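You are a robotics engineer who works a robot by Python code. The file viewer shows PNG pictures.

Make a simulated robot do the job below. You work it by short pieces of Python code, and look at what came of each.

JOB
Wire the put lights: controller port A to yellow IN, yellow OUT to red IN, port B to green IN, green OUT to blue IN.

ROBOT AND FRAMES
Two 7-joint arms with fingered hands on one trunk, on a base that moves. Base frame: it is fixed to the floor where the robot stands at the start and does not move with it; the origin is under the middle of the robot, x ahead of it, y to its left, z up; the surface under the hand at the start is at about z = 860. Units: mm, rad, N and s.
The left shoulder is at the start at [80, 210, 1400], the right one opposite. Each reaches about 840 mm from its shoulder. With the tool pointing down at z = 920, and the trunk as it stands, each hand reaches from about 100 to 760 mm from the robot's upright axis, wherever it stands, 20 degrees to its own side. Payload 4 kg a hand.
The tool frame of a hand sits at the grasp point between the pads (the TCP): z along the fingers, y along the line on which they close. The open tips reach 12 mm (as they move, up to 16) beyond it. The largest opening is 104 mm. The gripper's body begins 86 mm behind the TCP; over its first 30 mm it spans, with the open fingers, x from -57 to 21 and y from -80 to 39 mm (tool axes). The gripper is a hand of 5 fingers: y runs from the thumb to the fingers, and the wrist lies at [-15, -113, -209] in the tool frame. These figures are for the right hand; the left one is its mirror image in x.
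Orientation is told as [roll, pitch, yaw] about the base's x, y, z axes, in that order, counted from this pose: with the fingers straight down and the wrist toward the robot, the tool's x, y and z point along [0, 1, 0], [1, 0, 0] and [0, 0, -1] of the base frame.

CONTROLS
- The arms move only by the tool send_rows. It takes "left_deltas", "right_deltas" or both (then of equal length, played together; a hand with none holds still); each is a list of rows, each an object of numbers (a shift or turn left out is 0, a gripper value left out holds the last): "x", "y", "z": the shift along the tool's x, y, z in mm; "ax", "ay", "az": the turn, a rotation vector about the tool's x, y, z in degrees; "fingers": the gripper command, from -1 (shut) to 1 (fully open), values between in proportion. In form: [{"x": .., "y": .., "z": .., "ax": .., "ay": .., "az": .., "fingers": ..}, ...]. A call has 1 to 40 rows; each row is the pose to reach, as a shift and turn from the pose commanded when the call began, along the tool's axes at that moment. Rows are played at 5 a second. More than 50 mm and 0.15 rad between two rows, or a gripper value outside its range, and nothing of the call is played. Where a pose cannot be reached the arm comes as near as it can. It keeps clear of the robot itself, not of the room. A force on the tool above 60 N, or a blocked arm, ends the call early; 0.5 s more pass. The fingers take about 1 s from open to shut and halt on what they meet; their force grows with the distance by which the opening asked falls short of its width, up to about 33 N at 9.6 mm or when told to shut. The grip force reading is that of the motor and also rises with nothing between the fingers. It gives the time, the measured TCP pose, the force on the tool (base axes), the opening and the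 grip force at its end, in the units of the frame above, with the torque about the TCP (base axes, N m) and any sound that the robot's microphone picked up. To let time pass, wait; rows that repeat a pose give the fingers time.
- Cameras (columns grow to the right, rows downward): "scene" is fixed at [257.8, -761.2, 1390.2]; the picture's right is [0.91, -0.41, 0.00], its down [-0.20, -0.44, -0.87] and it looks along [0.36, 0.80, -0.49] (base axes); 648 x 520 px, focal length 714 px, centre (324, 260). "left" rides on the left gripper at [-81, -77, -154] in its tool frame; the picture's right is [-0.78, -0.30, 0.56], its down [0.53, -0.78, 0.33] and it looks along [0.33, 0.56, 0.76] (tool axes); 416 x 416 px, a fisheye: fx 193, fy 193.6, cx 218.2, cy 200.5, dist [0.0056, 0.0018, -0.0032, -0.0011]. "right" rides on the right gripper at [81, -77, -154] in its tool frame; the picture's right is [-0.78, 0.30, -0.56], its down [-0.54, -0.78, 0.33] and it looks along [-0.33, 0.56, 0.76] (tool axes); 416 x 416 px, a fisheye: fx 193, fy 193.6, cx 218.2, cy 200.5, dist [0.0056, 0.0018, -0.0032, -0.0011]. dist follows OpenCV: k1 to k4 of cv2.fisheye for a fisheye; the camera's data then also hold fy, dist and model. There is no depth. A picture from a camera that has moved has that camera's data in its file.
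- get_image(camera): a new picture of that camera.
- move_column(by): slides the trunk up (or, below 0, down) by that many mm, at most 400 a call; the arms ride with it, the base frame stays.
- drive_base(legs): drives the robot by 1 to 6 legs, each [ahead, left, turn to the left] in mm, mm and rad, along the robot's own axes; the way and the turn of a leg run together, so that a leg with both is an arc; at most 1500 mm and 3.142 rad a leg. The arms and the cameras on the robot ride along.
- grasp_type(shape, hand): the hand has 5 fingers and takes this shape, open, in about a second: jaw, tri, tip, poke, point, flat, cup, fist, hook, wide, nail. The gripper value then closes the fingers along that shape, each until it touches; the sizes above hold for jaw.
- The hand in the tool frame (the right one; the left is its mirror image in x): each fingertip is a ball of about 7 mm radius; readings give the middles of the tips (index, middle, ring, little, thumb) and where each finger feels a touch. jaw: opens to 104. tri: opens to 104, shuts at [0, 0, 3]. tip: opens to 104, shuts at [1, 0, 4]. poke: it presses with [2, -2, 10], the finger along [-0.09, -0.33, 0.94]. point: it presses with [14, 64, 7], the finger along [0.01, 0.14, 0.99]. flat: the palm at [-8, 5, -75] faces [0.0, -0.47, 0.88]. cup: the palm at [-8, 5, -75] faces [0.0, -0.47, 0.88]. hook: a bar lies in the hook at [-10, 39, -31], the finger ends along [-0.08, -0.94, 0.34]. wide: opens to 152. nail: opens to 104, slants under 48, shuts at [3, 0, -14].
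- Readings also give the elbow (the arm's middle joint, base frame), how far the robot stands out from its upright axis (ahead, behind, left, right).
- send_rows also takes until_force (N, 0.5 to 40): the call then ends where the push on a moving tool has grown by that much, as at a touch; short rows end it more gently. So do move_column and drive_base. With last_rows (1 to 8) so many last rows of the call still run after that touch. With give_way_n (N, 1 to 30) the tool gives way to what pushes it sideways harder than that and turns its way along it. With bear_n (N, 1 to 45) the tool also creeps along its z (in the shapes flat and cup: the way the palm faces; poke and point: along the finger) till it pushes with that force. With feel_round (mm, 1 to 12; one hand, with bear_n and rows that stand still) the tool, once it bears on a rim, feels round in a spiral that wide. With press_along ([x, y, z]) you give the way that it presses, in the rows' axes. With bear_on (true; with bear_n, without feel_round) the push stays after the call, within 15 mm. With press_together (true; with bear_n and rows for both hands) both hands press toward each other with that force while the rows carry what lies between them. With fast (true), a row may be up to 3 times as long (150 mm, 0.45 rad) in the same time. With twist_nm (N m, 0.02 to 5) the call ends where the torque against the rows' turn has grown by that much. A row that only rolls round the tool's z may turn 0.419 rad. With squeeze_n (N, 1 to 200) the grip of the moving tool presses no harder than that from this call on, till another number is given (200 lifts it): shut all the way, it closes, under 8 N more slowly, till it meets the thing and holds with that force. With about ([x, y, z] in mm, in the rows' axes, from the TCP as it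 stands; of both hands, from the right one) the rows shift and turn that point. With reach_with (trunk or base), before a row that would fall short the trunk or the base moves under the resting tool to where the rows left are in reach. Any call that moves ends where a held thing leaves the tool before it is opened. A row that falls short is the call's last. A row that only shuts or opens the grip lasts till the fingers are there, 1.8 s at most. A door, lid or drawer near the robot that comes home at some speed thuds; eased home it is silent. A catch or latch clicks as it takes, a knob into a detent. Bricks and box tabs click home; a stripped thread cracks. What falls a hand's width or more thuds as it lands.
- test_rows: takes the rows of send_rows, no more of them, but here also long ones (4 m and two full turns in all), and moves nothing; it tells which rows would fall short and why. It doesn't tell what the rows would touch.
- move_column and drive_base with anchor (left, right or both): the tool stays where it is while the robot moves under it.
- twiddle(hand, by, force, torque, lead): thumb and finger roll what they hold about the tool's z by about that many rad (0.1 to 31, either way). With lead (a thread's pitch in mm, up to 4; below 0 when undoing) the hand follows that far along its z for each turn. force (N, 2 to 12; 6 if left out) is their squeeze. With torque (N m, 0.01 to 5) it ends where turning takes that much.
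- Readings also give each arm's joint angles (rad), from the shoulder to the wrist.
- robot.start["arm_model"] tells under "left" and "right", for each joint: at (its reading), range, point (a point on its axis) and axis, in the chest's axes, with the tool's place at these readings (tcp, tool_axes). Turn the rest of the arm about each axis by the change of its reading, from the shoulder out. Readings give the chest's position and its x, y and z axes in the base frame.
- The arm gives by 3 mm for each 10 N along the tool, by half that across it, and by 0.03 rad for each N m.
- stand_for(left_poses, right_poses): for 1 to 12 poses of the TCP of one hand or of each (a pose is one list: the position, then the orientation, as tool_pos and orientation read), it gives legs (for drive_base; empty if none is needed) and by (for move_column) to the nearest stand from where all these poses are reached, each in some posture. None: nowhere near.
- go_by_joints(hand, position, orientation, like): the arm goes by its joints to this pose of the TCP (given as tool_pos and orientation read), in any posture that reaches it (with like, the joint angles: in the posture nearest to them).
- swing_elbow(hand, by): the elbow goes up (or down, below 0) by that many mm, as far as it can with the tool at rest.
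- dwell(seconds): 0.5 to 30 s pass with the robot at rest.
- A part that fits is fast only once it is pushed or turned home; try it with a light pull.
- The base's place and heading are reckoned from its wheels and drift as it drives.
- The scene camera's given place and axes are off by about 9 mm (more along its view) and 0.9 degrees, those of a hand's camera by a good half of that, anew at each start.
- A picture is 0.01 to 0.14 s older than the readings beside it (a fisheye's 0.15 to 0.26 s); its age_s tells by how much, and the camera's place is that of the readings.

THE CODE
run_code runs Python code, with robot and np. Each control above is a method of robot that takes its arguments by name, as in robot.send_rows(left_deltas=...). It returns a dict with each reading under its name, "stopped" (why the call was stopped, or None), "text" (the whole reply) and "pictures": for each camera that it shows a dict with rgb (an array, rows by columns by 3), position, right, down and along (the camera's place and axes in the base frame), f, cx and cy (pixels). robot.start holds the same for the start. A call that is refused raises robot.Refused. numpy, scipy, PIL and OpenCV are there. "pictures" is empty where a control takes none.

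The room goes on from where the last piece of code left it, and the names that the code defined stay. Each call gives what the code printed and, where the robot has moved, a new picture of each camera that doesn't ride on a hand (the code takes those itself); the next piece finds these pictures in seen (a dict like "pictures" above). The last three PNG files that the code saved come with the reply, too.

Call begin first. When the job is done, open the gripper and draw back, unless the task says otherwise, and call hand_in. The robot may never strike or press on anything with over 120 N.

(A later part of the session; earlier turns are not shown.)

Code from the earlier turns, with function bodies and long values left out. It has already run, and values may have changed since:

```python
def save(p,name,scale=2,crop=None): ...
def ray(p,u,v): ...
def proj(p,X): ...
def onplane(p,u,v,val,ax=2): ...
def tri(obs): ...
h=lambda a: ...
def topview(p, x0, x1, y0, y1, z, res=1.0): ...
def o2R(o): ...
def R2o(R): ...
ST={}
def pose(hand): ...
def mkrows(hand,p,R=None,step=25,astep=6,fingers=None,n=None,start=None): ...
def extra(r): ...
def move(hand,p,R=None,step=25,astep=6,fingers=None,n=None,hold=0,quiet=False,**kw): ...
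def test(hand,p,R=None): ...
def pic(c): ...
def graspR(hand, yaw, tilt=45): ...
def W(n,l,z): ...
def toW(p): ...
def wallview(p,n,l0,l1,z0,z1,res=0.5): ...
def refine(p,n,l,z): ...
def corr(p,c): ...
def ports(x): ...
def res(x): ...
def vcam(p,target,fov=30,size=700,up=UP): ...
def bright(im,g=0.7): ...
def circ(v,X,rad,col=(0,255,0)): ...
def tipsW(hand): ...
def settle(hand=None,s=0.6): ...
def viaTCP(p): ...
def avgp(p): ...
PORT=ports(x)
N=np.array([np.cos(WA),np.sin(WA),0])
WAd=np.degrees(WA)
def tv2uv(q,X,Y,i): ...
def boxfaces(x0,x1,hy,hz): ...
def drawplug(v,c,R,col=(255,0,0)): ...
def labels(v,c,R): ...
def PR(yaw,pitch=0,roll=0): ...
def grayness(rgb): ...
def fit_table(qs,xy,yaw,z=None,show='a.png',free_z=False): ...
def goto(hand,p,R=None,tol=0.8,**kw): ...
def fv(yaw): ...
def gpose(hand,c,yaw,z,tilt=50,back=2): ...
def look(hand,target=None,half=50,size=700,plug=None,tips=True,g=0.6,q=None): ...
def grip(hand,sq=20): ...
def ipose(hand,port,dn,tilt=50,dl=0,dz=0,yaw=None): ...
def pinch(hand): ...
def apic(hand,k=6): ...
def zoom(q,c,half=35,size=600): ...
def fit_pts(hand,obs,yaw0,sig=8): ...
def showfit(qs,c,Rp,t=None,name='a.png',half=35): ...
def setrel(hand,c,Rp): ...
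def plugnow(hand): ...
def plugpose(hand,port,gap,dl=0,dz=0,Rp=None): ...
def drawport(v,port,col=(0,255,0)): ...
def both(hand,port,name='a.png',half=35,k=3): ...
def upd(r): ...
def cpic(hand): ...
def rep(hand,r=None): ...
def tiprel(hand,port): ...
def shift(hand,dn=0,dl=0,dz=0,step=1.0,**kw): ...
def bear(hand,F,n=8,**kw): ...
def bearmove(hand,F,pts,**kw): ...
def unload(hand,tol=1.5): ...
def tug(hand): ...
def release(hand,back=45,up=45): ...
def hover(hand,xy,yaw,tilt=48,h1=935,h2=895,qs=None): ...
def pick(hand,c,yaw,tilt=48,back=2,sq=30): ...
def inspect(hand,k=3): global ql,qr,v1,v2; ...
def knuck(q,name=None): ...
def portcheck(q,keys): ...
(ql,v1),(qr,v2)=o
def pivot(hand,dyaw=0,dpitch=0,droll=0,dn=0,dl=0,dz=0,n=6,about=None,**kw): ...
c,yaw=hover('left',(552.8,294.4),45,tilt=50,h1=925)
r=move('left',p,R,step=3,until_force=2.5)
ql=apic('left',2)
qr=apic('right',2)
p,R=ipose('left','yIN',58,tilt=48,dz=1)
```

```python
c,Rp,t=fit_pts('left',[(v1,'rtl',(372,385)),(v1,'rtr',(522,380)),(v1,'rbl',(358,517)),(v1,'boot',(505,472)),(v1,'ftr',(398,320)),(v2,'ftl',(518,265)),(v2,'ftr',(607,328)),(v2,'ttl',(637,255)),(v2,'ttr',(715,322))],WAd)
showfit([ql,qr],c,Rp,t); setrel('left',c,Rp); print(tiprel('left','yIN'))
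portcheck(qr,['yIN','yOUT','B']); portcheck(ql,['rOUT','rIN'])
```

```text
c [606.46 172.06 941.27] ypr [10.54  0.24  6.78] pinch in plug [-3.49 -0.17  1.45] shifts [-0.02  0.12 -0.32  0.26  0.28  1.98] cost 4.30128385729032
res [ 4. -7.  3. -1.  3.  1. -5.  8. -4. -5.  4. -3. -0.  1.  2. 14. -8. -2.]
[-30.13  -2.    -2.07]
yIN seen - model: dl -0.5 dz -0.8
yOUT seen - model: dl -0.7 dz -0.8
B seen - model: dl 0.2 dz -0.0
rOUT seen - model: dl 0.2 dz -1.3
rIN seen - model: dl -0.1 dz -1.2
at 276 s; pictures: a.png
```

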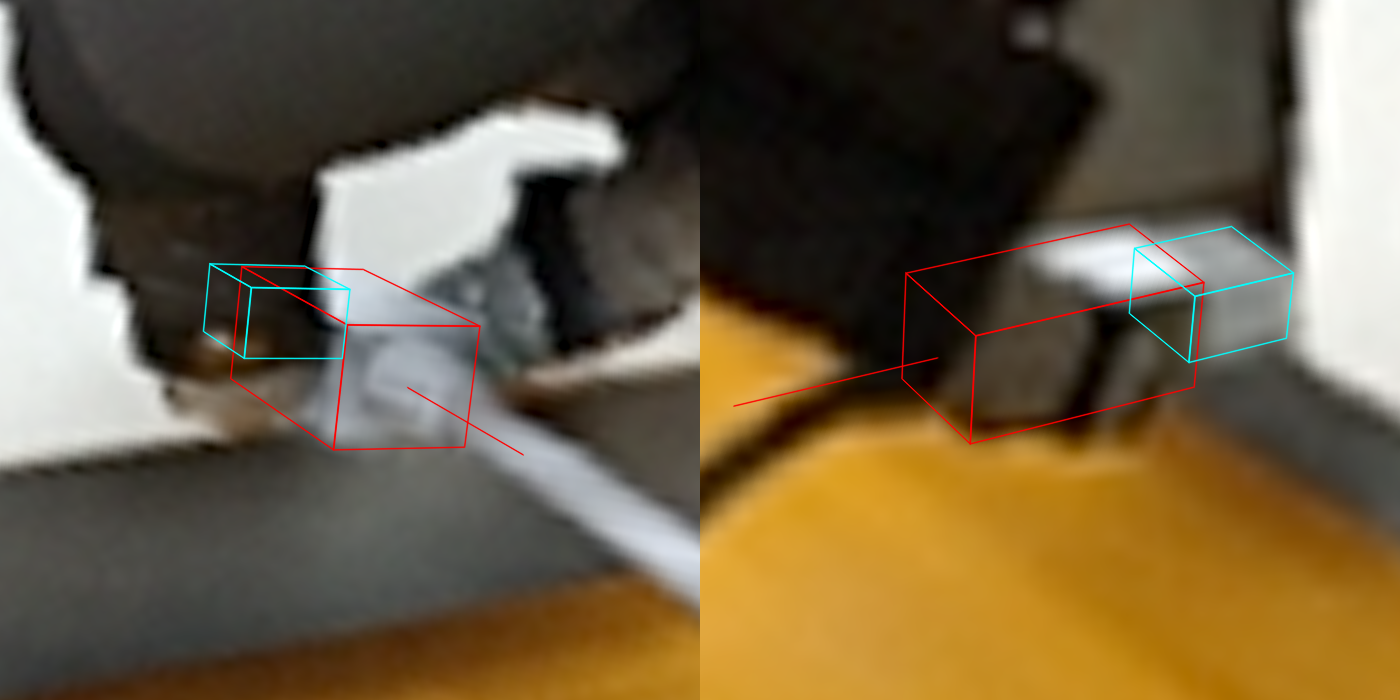

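```python
setrel('left',c+W(0,0,0.5),PR(10.5,2,5.5))
goto('left',*plugpose('left','yIN',5,dz=-1),step=5,astep=2)
o=both('left','yIN'); (ql,v1),(qr,v2)=o
portcheck(qr,['yOUT']); portcheck(ql,['rOUT','rIN'])
```

```text
left W [625.66 173.06 945.4 ] ori [ 45.9  -4.9 -76.6] F(n,l,z) [ 0.5 -0.5 -0.5] gap 10.7 gf 32.8
tip rel port (n,l,z) [-5.55 -1.4  -0.96]
yOUT seen - model: dl -0.4 dz -0.7
rOUT seen - model: dl -0.7 dz 0.3
rIN seen - model: dl -0.7 dz 0.4
at 280 s; pictures: scene, a.png
```

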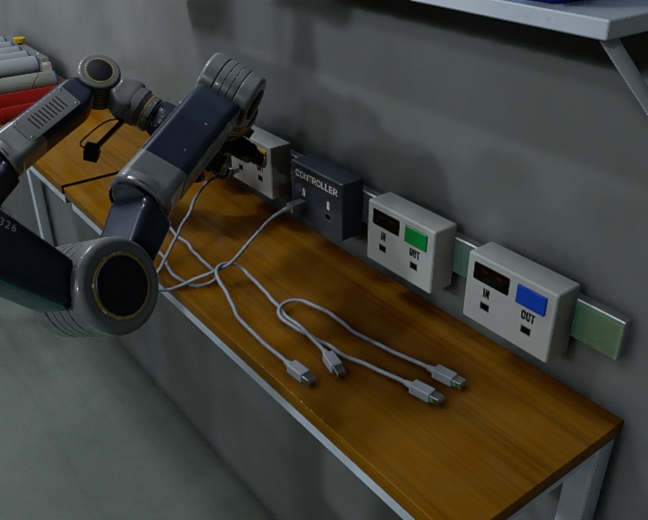

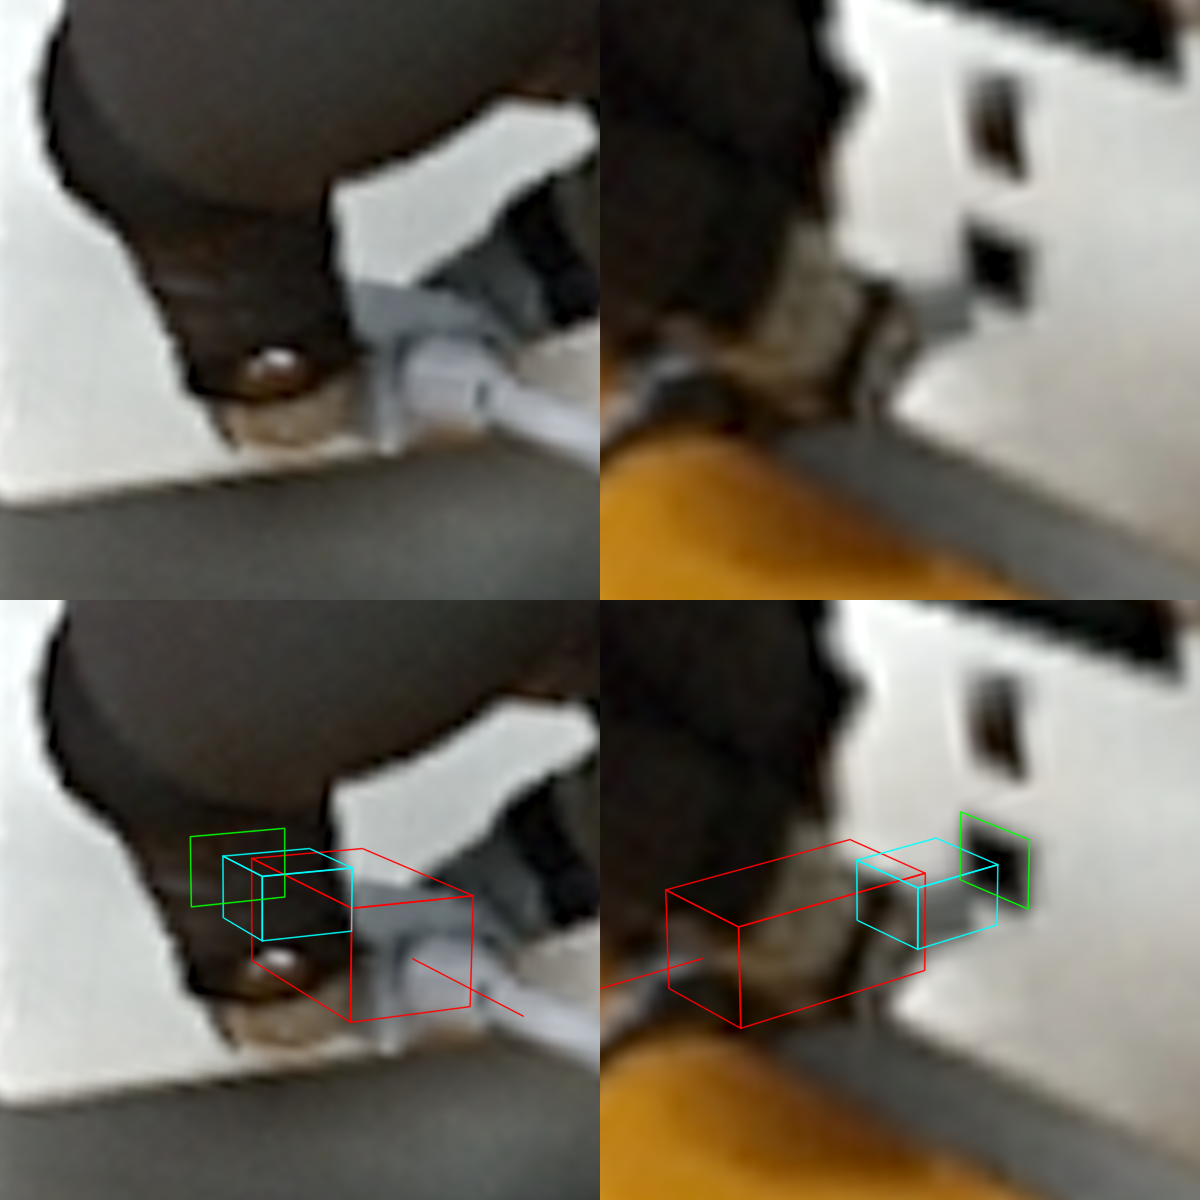

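```python
for i in range(4):
    print(ST['t'],ST['left_fingertips'][0],ST['left_fingertips'][4],ST['left_touch'][0],ST['left_touch'][4],ST['left_finger_force'],ST['left_finger_gap']); settle(s=0.5)
inspect('left')
```

```text
279.7 [-1.2, 12.2, 2.9] [-4.4, -9.6, 1.6] [-1.1, 8.8, 3.3] [-3.1, -5.8, 2.0] 32.9 10.8
280.2 [-1.2, 12.2, 2.9] [-4.4, -9.6, 1.6] [-0.6, 9.7, 3.2] [-3.2, -6.6, 2.2] 33.2 10.8
280.8 [-1.2, 12.2, 2.9] [-1.4, -10.0, 2.2] [-0.4, 8.9, 2.8] [-1.9, -5.9, 1.8] 32.4 10.8
281.3 [-1.2, 12.2, 2.9] [-1.4, -10.0, 2.2] [-0.9, 8.7, 3.0] [-1.9, -6.1, 2.0] 33.1 10.8
left W [625.31 172.26 944.76] ori [ 45.9  -4.9 -76.6] F(n,l,z) [-0.4 -0.4 -0.3] gap 10.8 gf 33.6
[[-1.2, 12.2, 2.9], [8.6, -2.0, -59.4], [24.5, -3.5, -64.8], [37.1, -5.0, -71.4], [-1.4, -10.0, 2.2]]
at 282 s; pictures: scene, a.png
```

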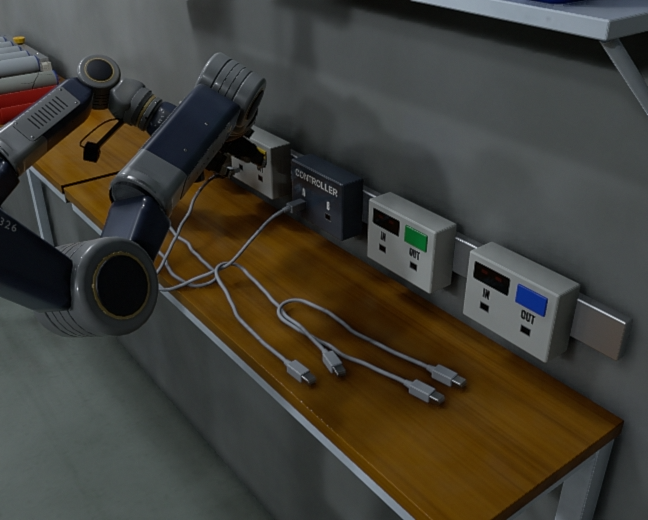

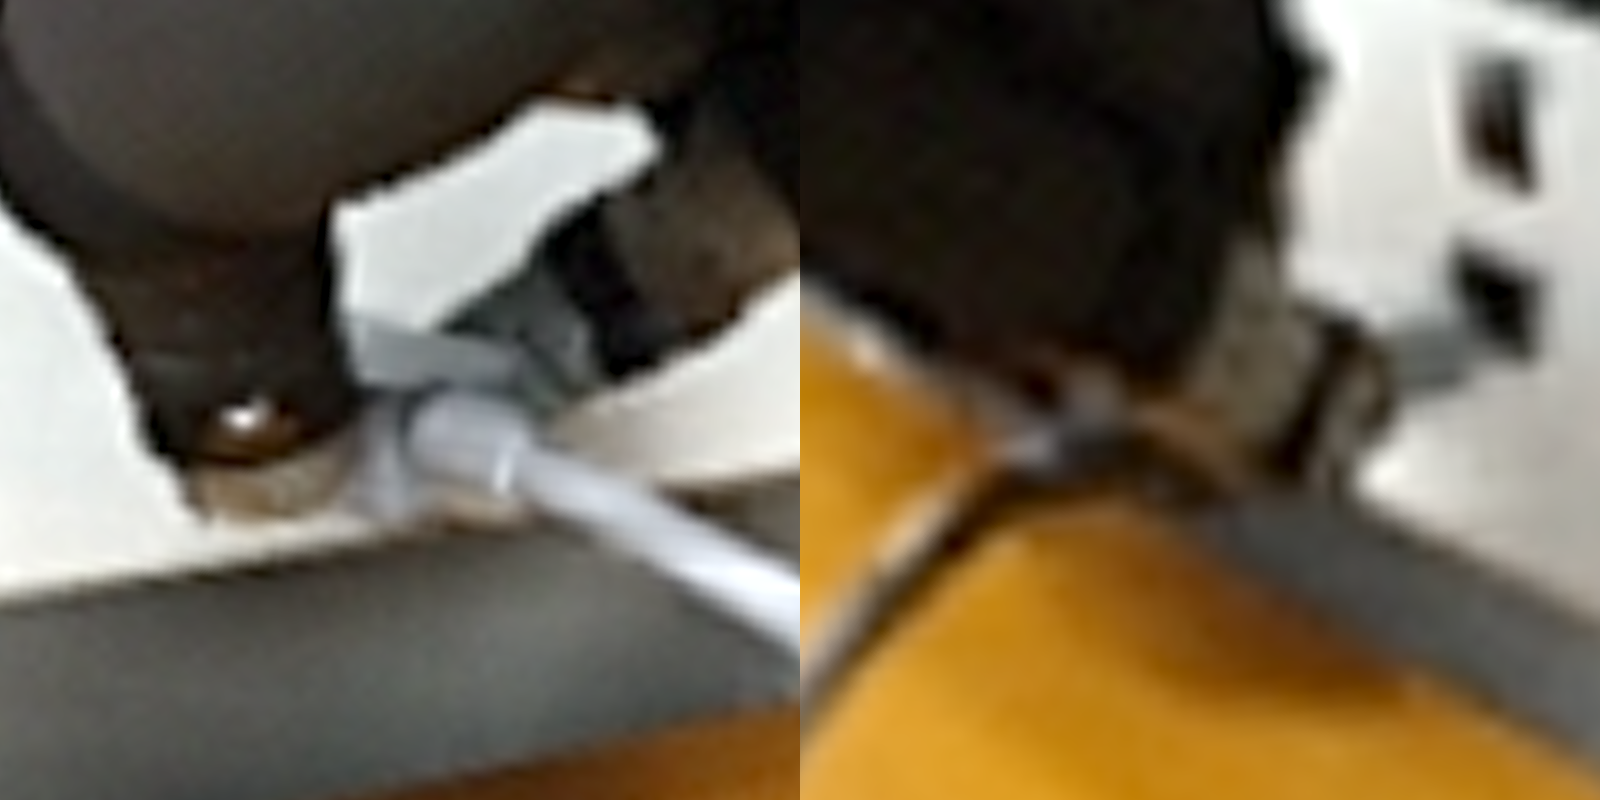

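```python
c,Rp,t=fit_pts('left',[(v1,'rtl',(393,392)),(v1,'rtr',(537,368)),(v1,'rbl',(388,522)),(v1,'boot',(530,465)),(v1,'ftr',(385,322)),(v2,'ttr',(670,322)),(v2,'tbr',(670,385)),(v2,'boot',(205,465))],WAd)
showfit([ql,qr],c,Rp,t); setrel('left',c,Rp); print(tiprel('left','yIN'))
portcheck(qr,['yOUT']); portcheck(ql,['rOUT','rIN'])
```

```text
c [628.5  171.15 940.74] ypr [14.96 -0.5   1.85] pinch in plug [-2.25 -0.04  1.4 ] shifts [ 0.   -0.01 -0.19 -0.    0.23  0.71] cost 2.3819695500154596
res [ 0. -8. -1.  0.  2.  3. -0.  9. -1. -9.  2. -2. -3.  8.  1. -2.]
[-8.11 -0.99 -2.92]
yOUT seen - model: dl -0.5 dz -0.7
rOUT seen - model: dl -0.8 dz 0.3
rIN seen - model: dl -0.8 dz 0.4
at 282 s; pictures: a.png
```

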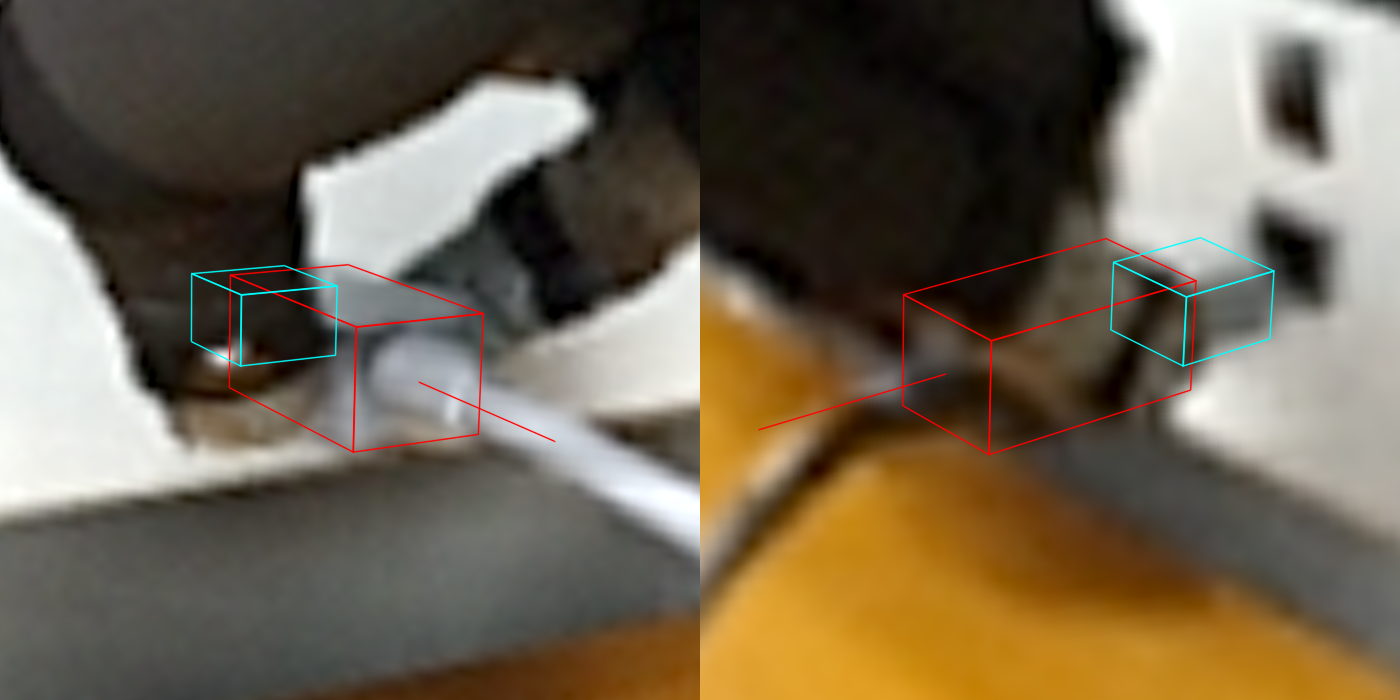

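```python
pivot('left',dyaw=-2,dn=4.5,dl=0.3,dz=2.1,n=4,hold=1)
o=both('left','yIN'); (ql,v1),(qr,v2)=o; print(ST['left_fingertips'])
portcheck(qr,['yOUT']); portcheck(ql,['rOUT','rIN'])
```

```text
left W [627.96 174.72 945.3 ] ori [ 45.8  -5.  -77.9] F(n,l,z) [-1.5  0.4 -1.4] gap 10.7 gf 32.6
  > left_touch: [[0.9, 8.8, 2.6], -, -, -, [3.1, -6.4, 1.7]]
tip rel port (n,l,z) [-5.3   0.69 -2.35]
[[-1.2, 12.2, 2.9], [8.6, -2.0, -59.4], [24.5, -3.5, -64.8], [37.1, -5.0, -71.4], [3.2, -9.6, 2.2]]
yOUT seen - model: dl -0.5 dz -0.7
rOUT seen - model: dl -0.4 dz -0.4
rIN seen - model: dl -0.2 dz -0.4
at 283 s; pictures: scene, a.png
```

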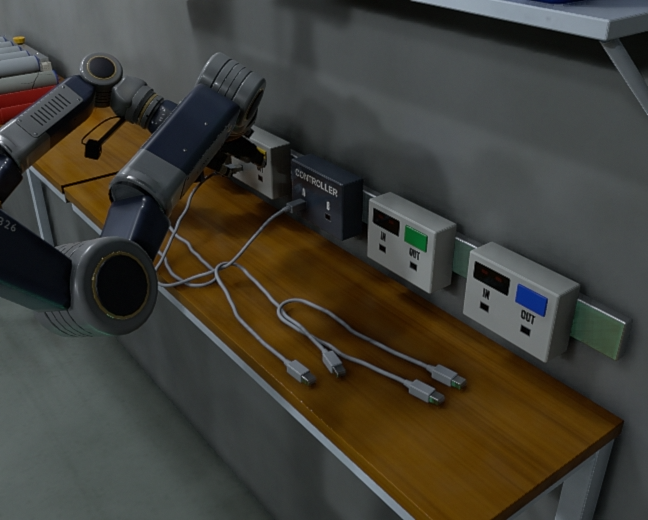

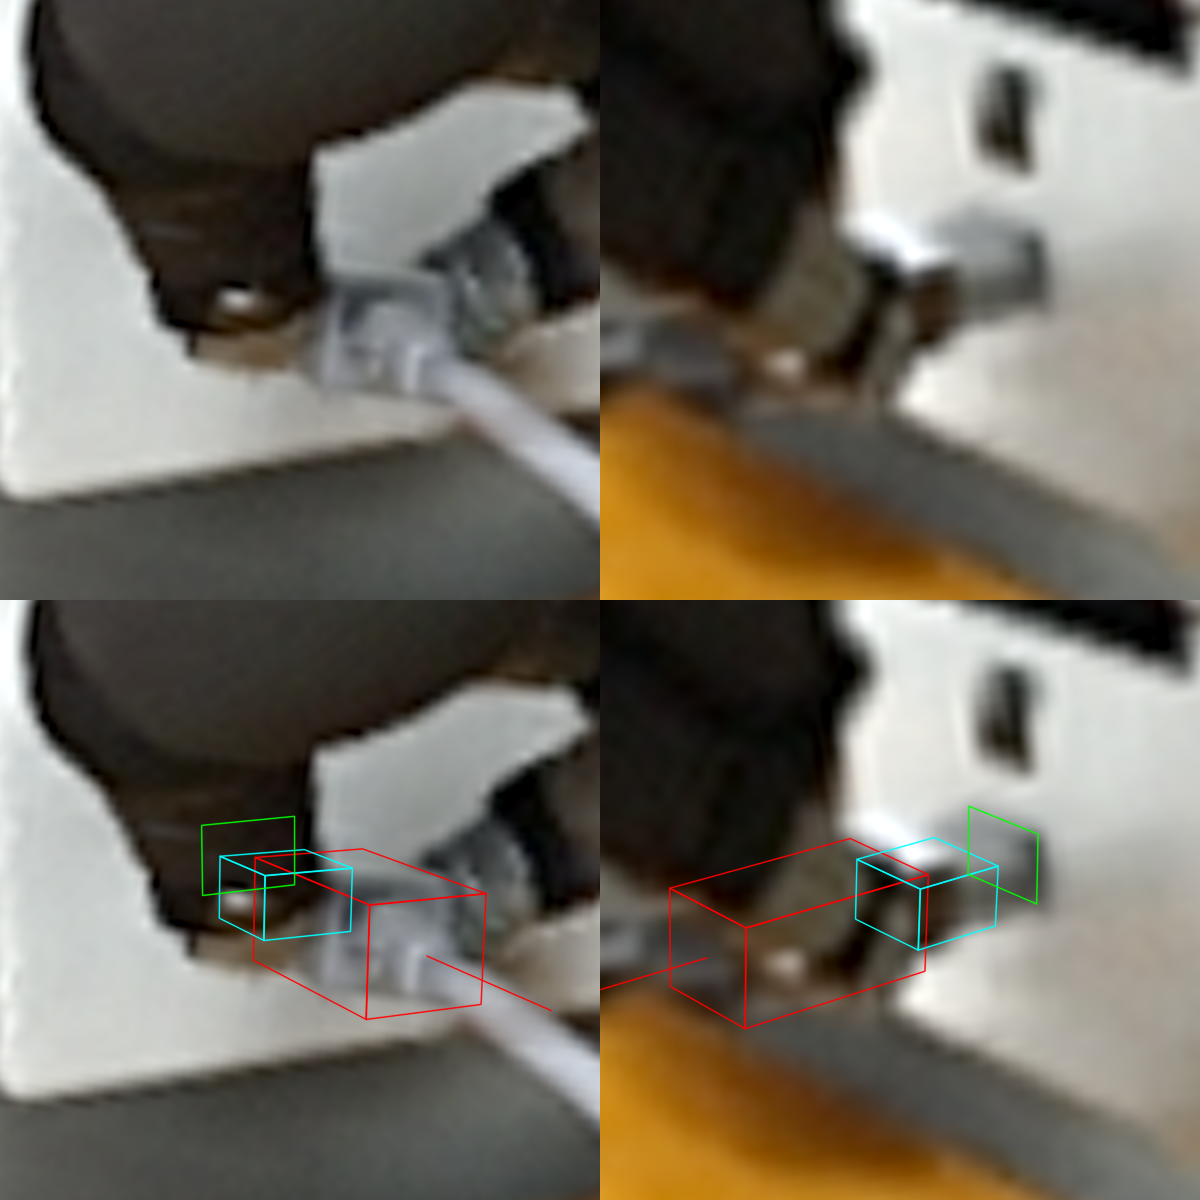

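```python
r=shift('left',dn=10,dz=0,dl=-0.5,step=0.8,until_force=5); print(tiprel('left','yIN'),r['left_fingertips'])
inspect('left')
```

```text
left W [632.31 173.06 947.8 ] ori [ 45.8  -5.  -78.4] F(n,l,z) [-2.2 -1.5 -0.1] gap 10.9 gf 33.3
  > left_touch: [[-1.6, 9.2, 2.6], -, -, -, [-0.6, -6.1, 1.4]]
  > stopped in row 9 (left hand): the force on the tool changed by as much as was asked; the commanded pose now lies on the row's line, as far along as the tool got
[-1.13 -1.08  0.05] [[-1.2, 12.2, 2.9], [8.6, -2.0, -59.4], [24.5, -3.5, -64.8], [37.1, -5.0, -71.4], [-0.2, -11.7, 1.7]]
left W [632.11 173.42 947.05] ori [ 45.8  -5.  -78.4] F(n,l,z) [-2.2 -1.5 -0.1] gap 10.9 gf 33.3
[[-1.2, 12.2, 2.9], [8.6, -2.0, -59.4], [24.5, -3.5, -64.8], [37.1, -5.0, -71.4], [-0.2, -11.7, 1.7]]
at 286 s; pictures: scene, a.png
```

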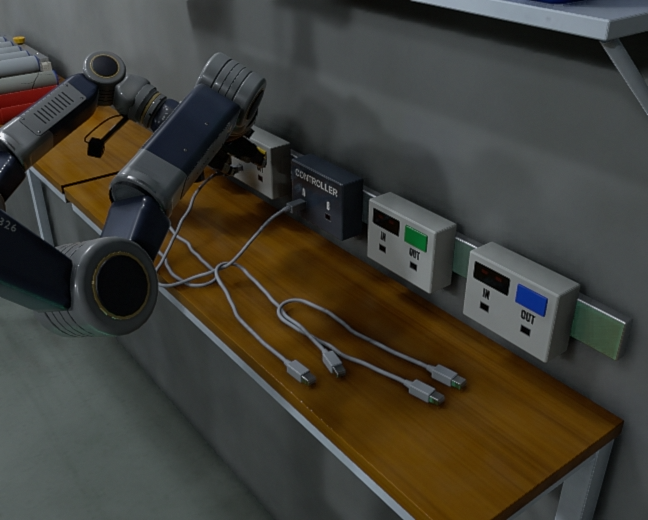

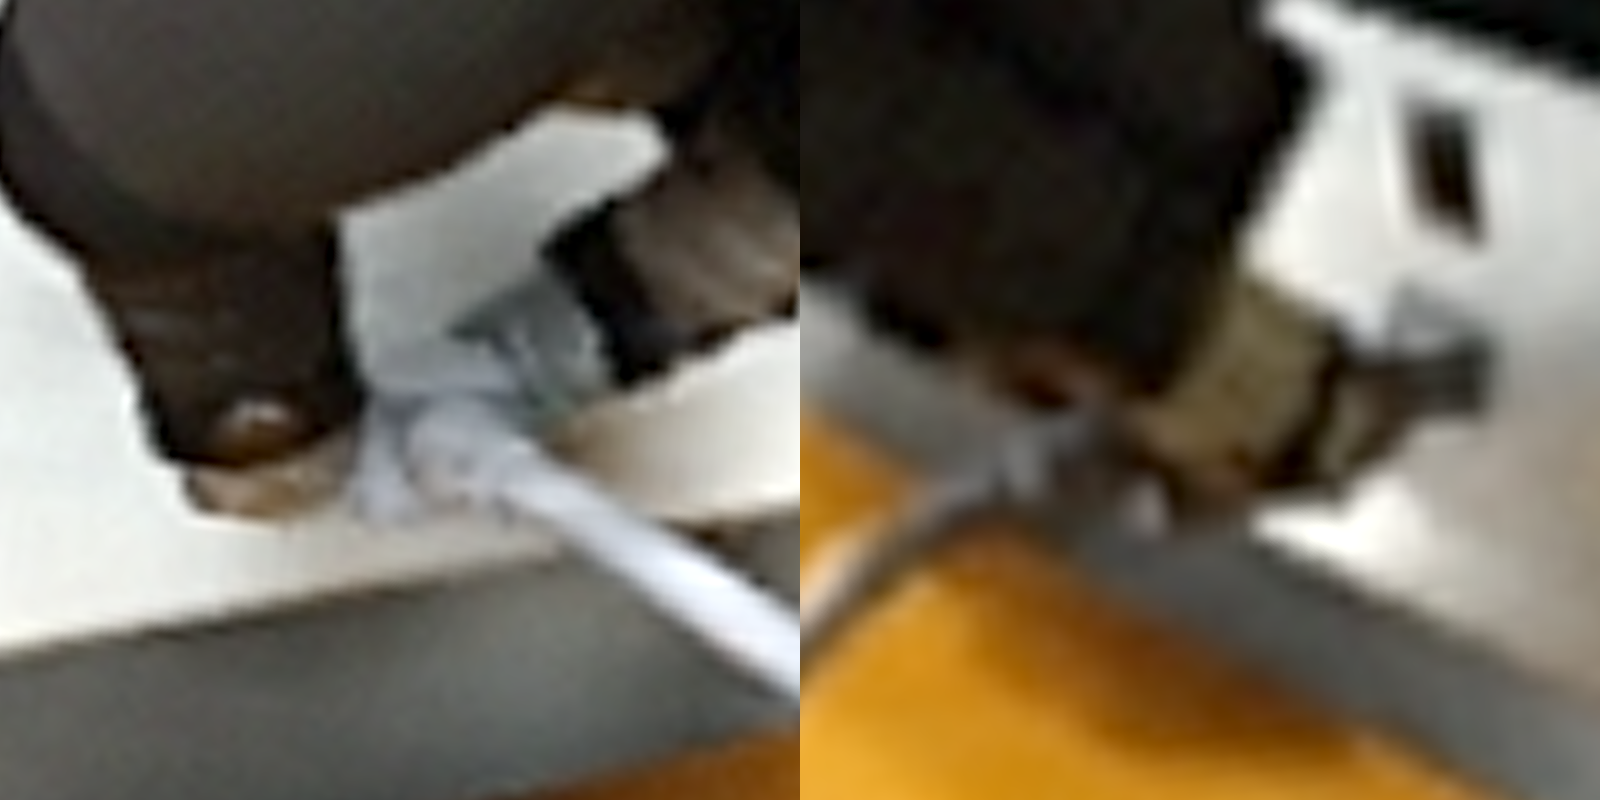

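```python
r=bear('left',16,3,feel_round=2); print(tiprel('left','yIN'),r['left_fingertips'])
inspect('left')
```

```text
left W [638.43 173.89 948.5 ] ori [ 44.3  -4.2 -76.7] F(n,l,z) [-8.1  0.4 -0.6] gap 12.5 gf 33.2
  > left_touch: [[-1.0, 8.7, 2.9], -, -, -, [-0.2, -5.1, 2.4]]
  > the left tool went since the first touch: [5.7, -0.1, 1.1]
[4.88 0.57 0.04] [[-0.7, 13.1, 3.6], [8.6, -2.0, -59.4], [24.5, -3.5, -64.8], [37.1, -5.0, -71.4], [-1.7, -9.4, 1.5]]
left W [637.97 172.91 947.97] ori [ 44.3  -4.2 -76.7] F(n,l,z) [-8.1  0.4 -0.6] gap 12.5 gf 33.2
[[-0.7, 13.1, 3.6], [8.6, -2.0, -59.4], [24.5, -3.5, -64.8], [37.1, -5.0, -71.4], [-1.7, -9.4, 1.5]]
at 303 s; pictures: scene, a.png
```

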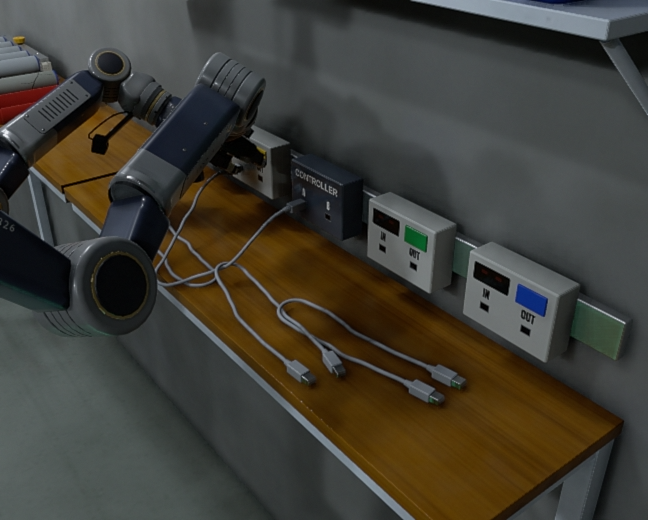

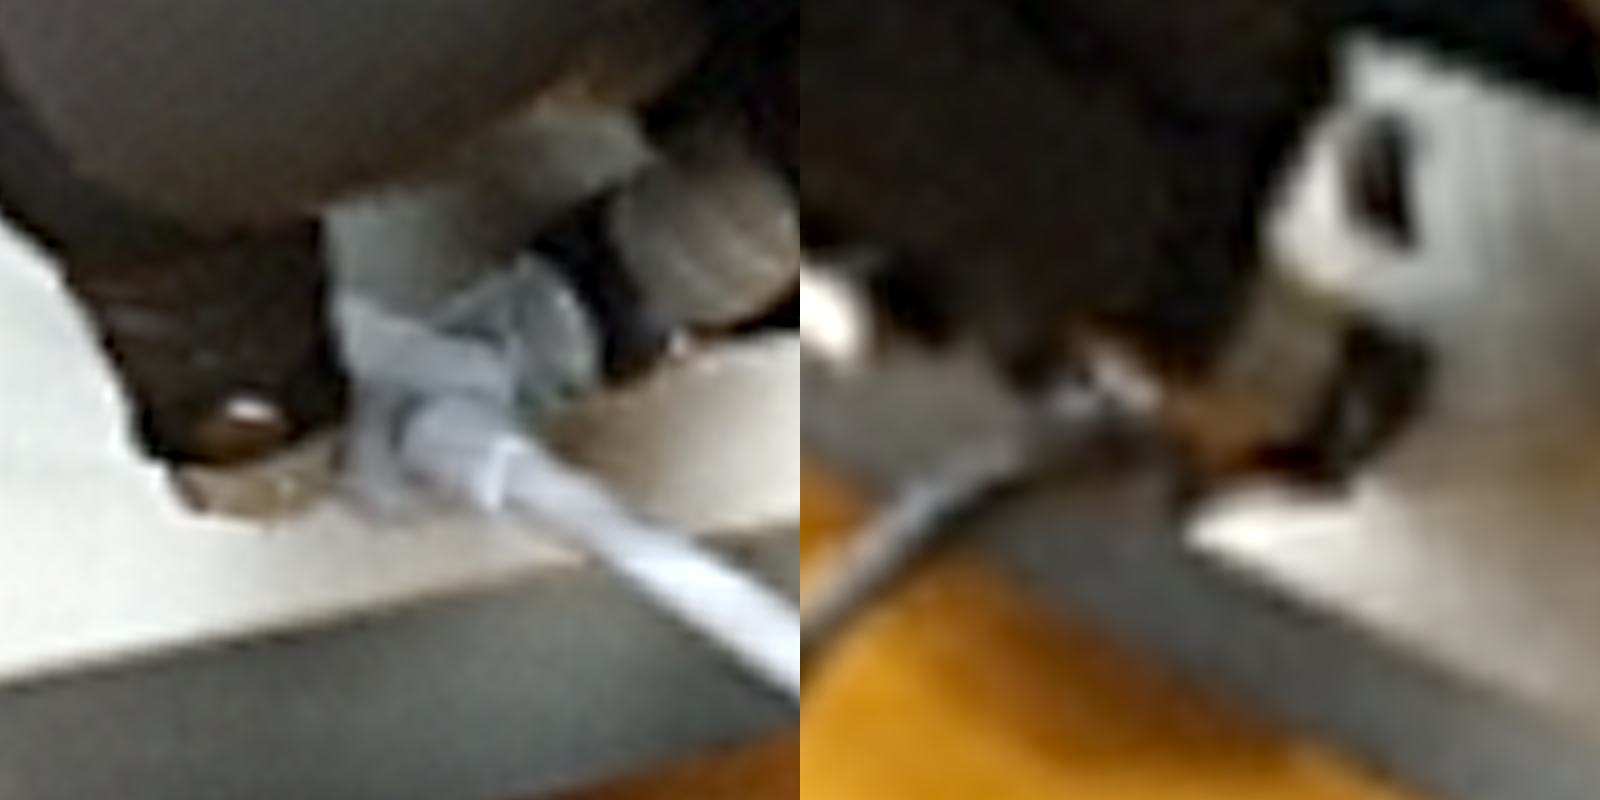

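```python
def seat(hand,port,F=18,tries=3):
    for i in range(tries):
        r=bearmove(hand,F,[(0,0)]*3+[(0.8,0),(0.8,0),(0,0.8),(0,0.8),(-0.8,0),(-0.8,0),(0,-0.8),(0,-0.8),(0,0),(0,0)]); print(tiprel(hand,port),r[hand+'_fingertips'][0],r[hand+'_fingertips'][4])
        if 'heard' in r['text']: return True
    return False
ok=seat('left','yIN',tries=2); inspect('left')
```

```text
left W [644.13 171.43 948.4 ] ori [ 44.1  -4.3 -76.8] F(n,l,z) [-17.4   2.1   1.6] gap 12.6 gf 32.9
  > left_touch: [[-1.2, 9.3, 2.3], -, -, -, [-2.2, -5.5, 2.4]]
  > heard: snap
[10.56 -1.94 -0.2 ] [-0.7, 13.1, 3.6] [-1.6, -10.0, 1.9]
left W [644.04 171.09 946.87] ori [ 44.1  -4.3 -76.8] F(n,l,z) [-17.4   2.1   1.6] gap 12.6 gf 32.9
[[-0.7, 13.1, 3.6], [8.6, -2.0, -59.4], [24.5, -3.5, -64.8], [37.1, -5.0, -71.4], [-1.6, -10.0, 1.9]]
at 306 s; pictures: scene, a.png
```

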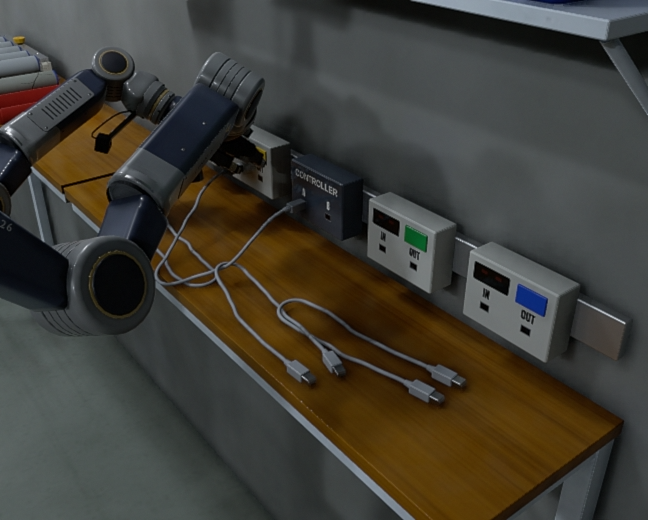

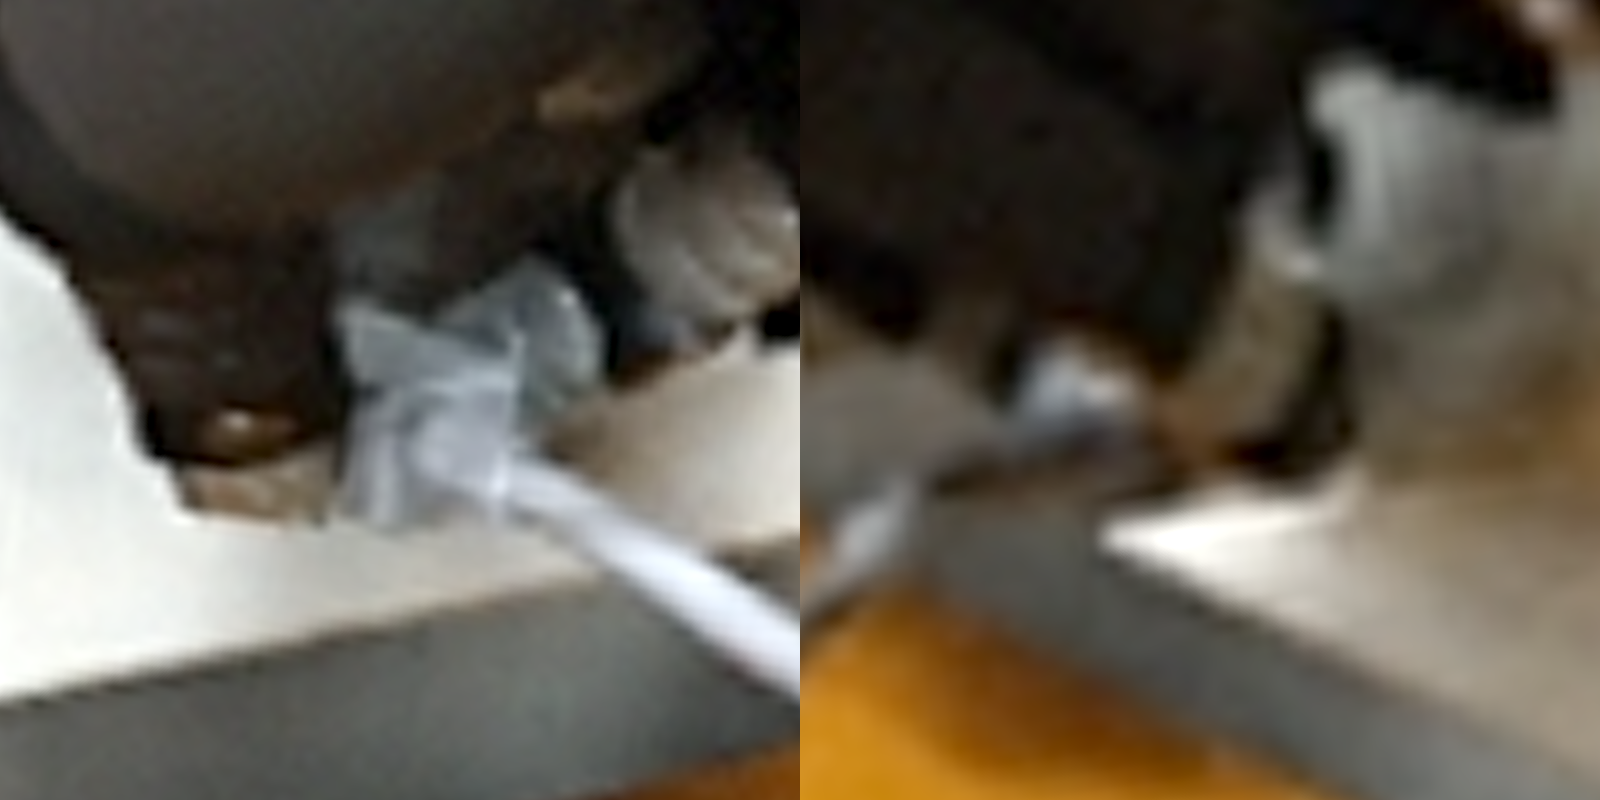

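```python
unload('left'); tug('left'); release('left'); settle()
ql=apic('left',2);qr=apic('right',2)
showfit([ql,qr],PORT['yIN']-13*N,PR(WAd))
save(cpic('left'),'left.png',2.5)
goto('right',W(590,-130,1030),graspR('right',WAd+10,45),tol=3)
goto('right',W(560,-450,1050),graspR('right',WAd,45),tol=3)
save(pic('scene'),'scene.png',2)
```

```text
unloaded [-0.64 -1.04 -1.17]
tug F [5.45 0.15 0.32] moved [-0.28 -0.35 -1.1 ]
  > left_touch: [[-1.2, 11.1, 3.0], -, -, -, [0.5, -5.2, 2.4]]
left W [640.23 173.7  946.5 ] ori [ 44.   -4.1 -76.5] F(n,l,z) [0.  0.2 0.7] gap 28.0 gf 0.1
left W [597.55 173.61 991.  ] ori [ 44.   -4.1 -76.5] F(n,l,z) [-0.  -0.6  0.4] gap 28.1 gf 0.1
right W [ 590.31 -131.64 1028.9 ] ori [-45.1  -0.1 112.4] F(n,l,z) [ 0.3 -0.3 -0.8] gap 16.0 gf 0.1
right W [ 558.62 -451.16 1050.4 ] ori [-44.9  -0.2 102. ] F(n,l,z) [-0.1 -0.7  0.2] gap 16.0 gf 0.0
at 324 s; pictures: scene, a.png, left.png, scene.png
```

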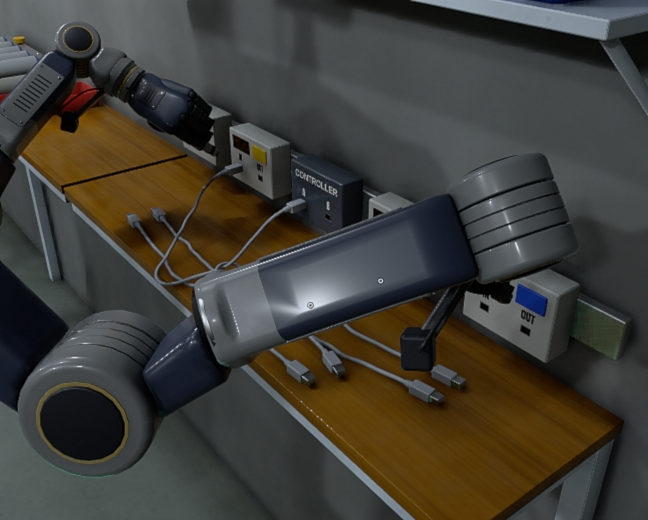

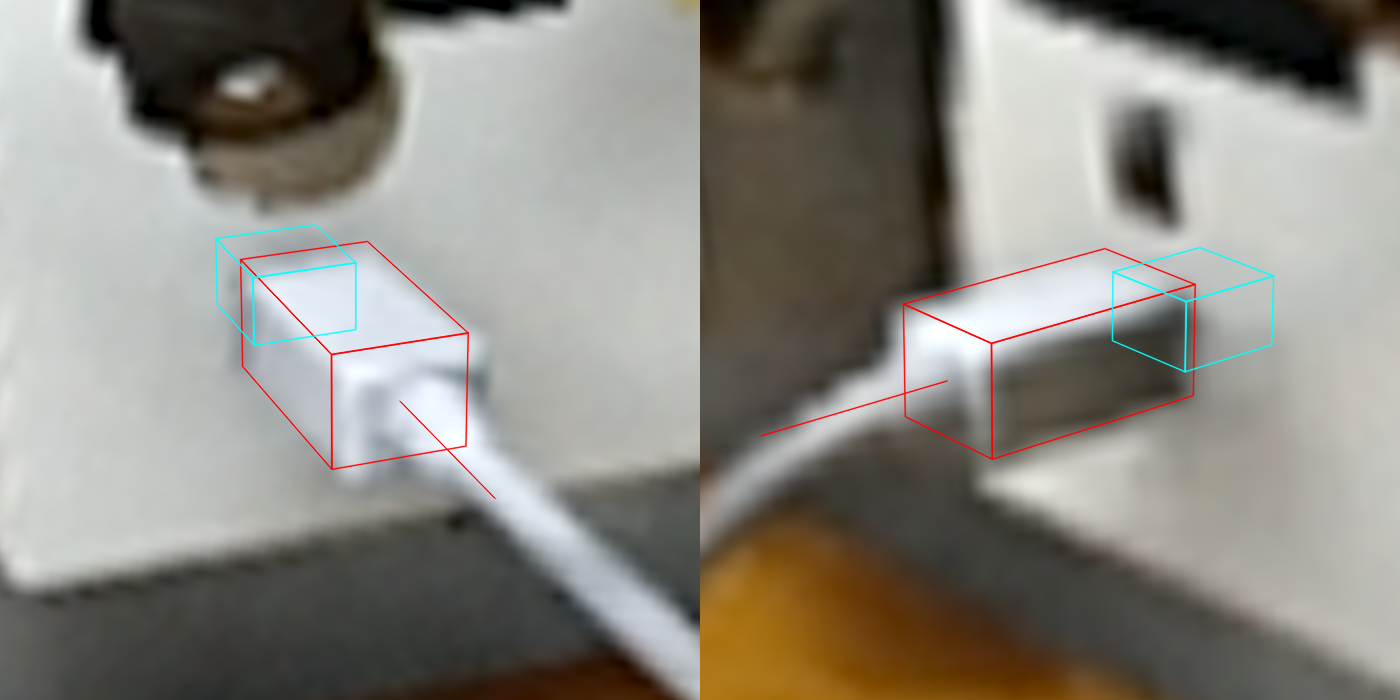

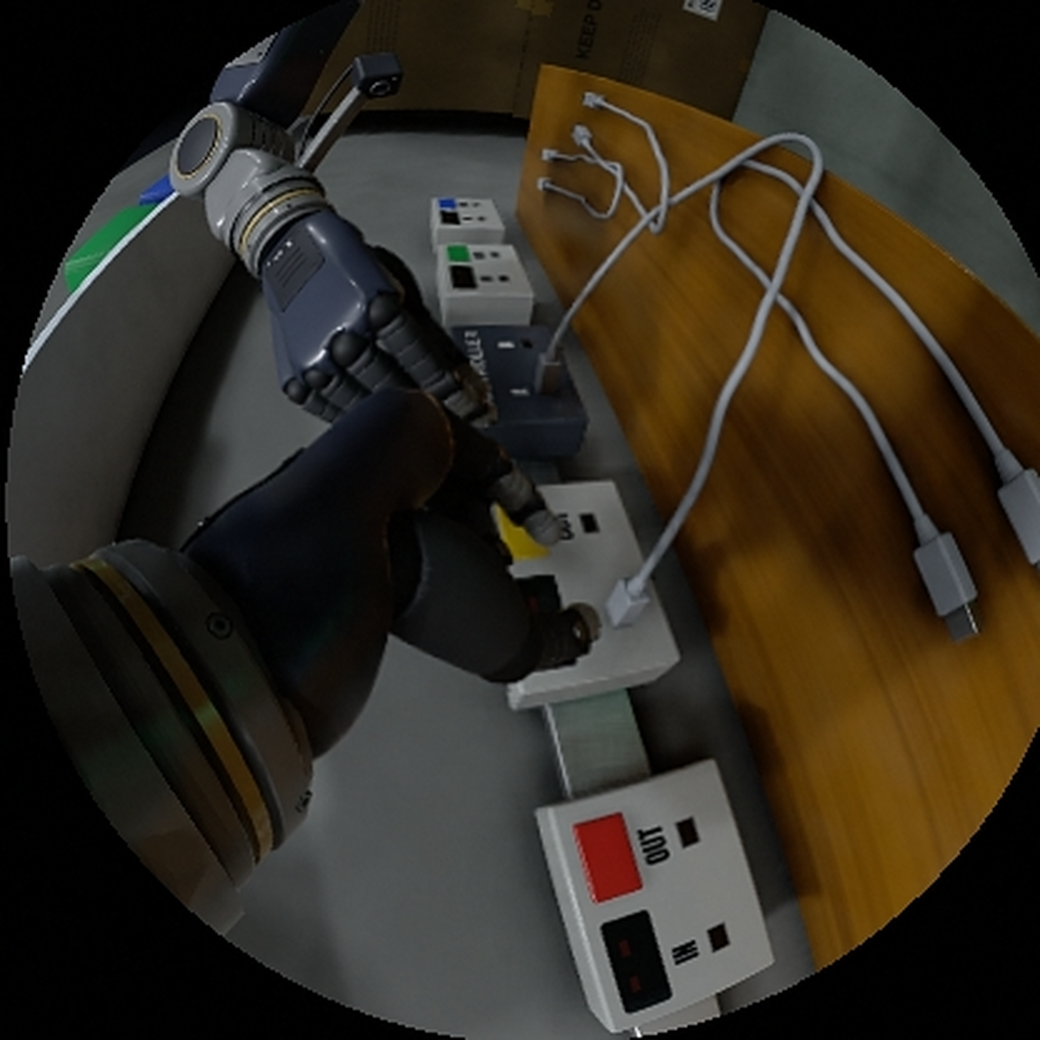

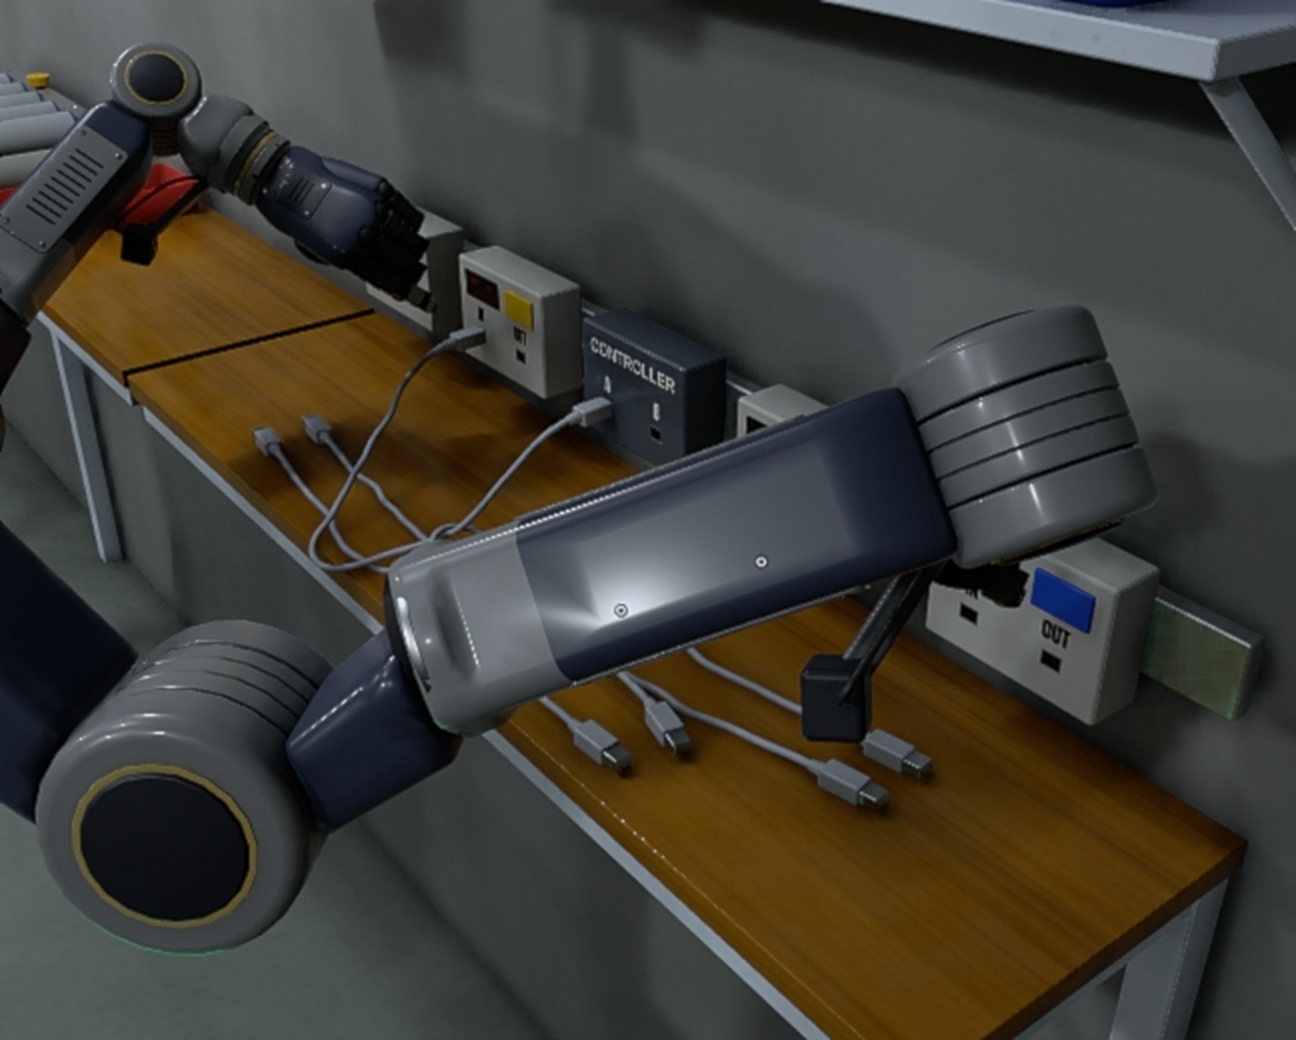

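```python
goto('right',W(570,-280,1030),graspR('right',WAd,45),tol=3)
move('left',W(520,250,990),graspR('left',60,48),step=15,astep=5)
c,yaw=hover('left',(422,337),95,tilt=50,h1=945,h2=900)
```

```text
right W [ 570.73 -280.05 1031.8 ] ori [-45.1   0.2 101.9] F(n,l,z) [-0.5  0.  -1. ] gap 16.0 gf 0.1
left W [519.8  251.29 985.7 ] ori [ 48.   -0.6 -29.9] F(n,l,z) [-0.3 -1.1  0.5] gap 28.1 gf 0.1
left W [482.61 237.33 948.5 ] ori [50.1 -0.1  5.2] F(n,l,z) [-0.7 -0.4  0.1] gap 26.7 gf 0.0
fit1 [423.77 338.02 866.3 ] 95.54487788768856
left W [484.93 236.72 902.1 ] ori [50.2  0.2  5.6] F(n,l,z) [ 0.5 -0.7  0. ] gap 26.7 gf 0.1
fit2 [424.17 338.34 866.3 ] 96.32536743782356 [486.06 241.12 866.3 ]
at 336 s; pictures: scene, a.png, cam.png
```

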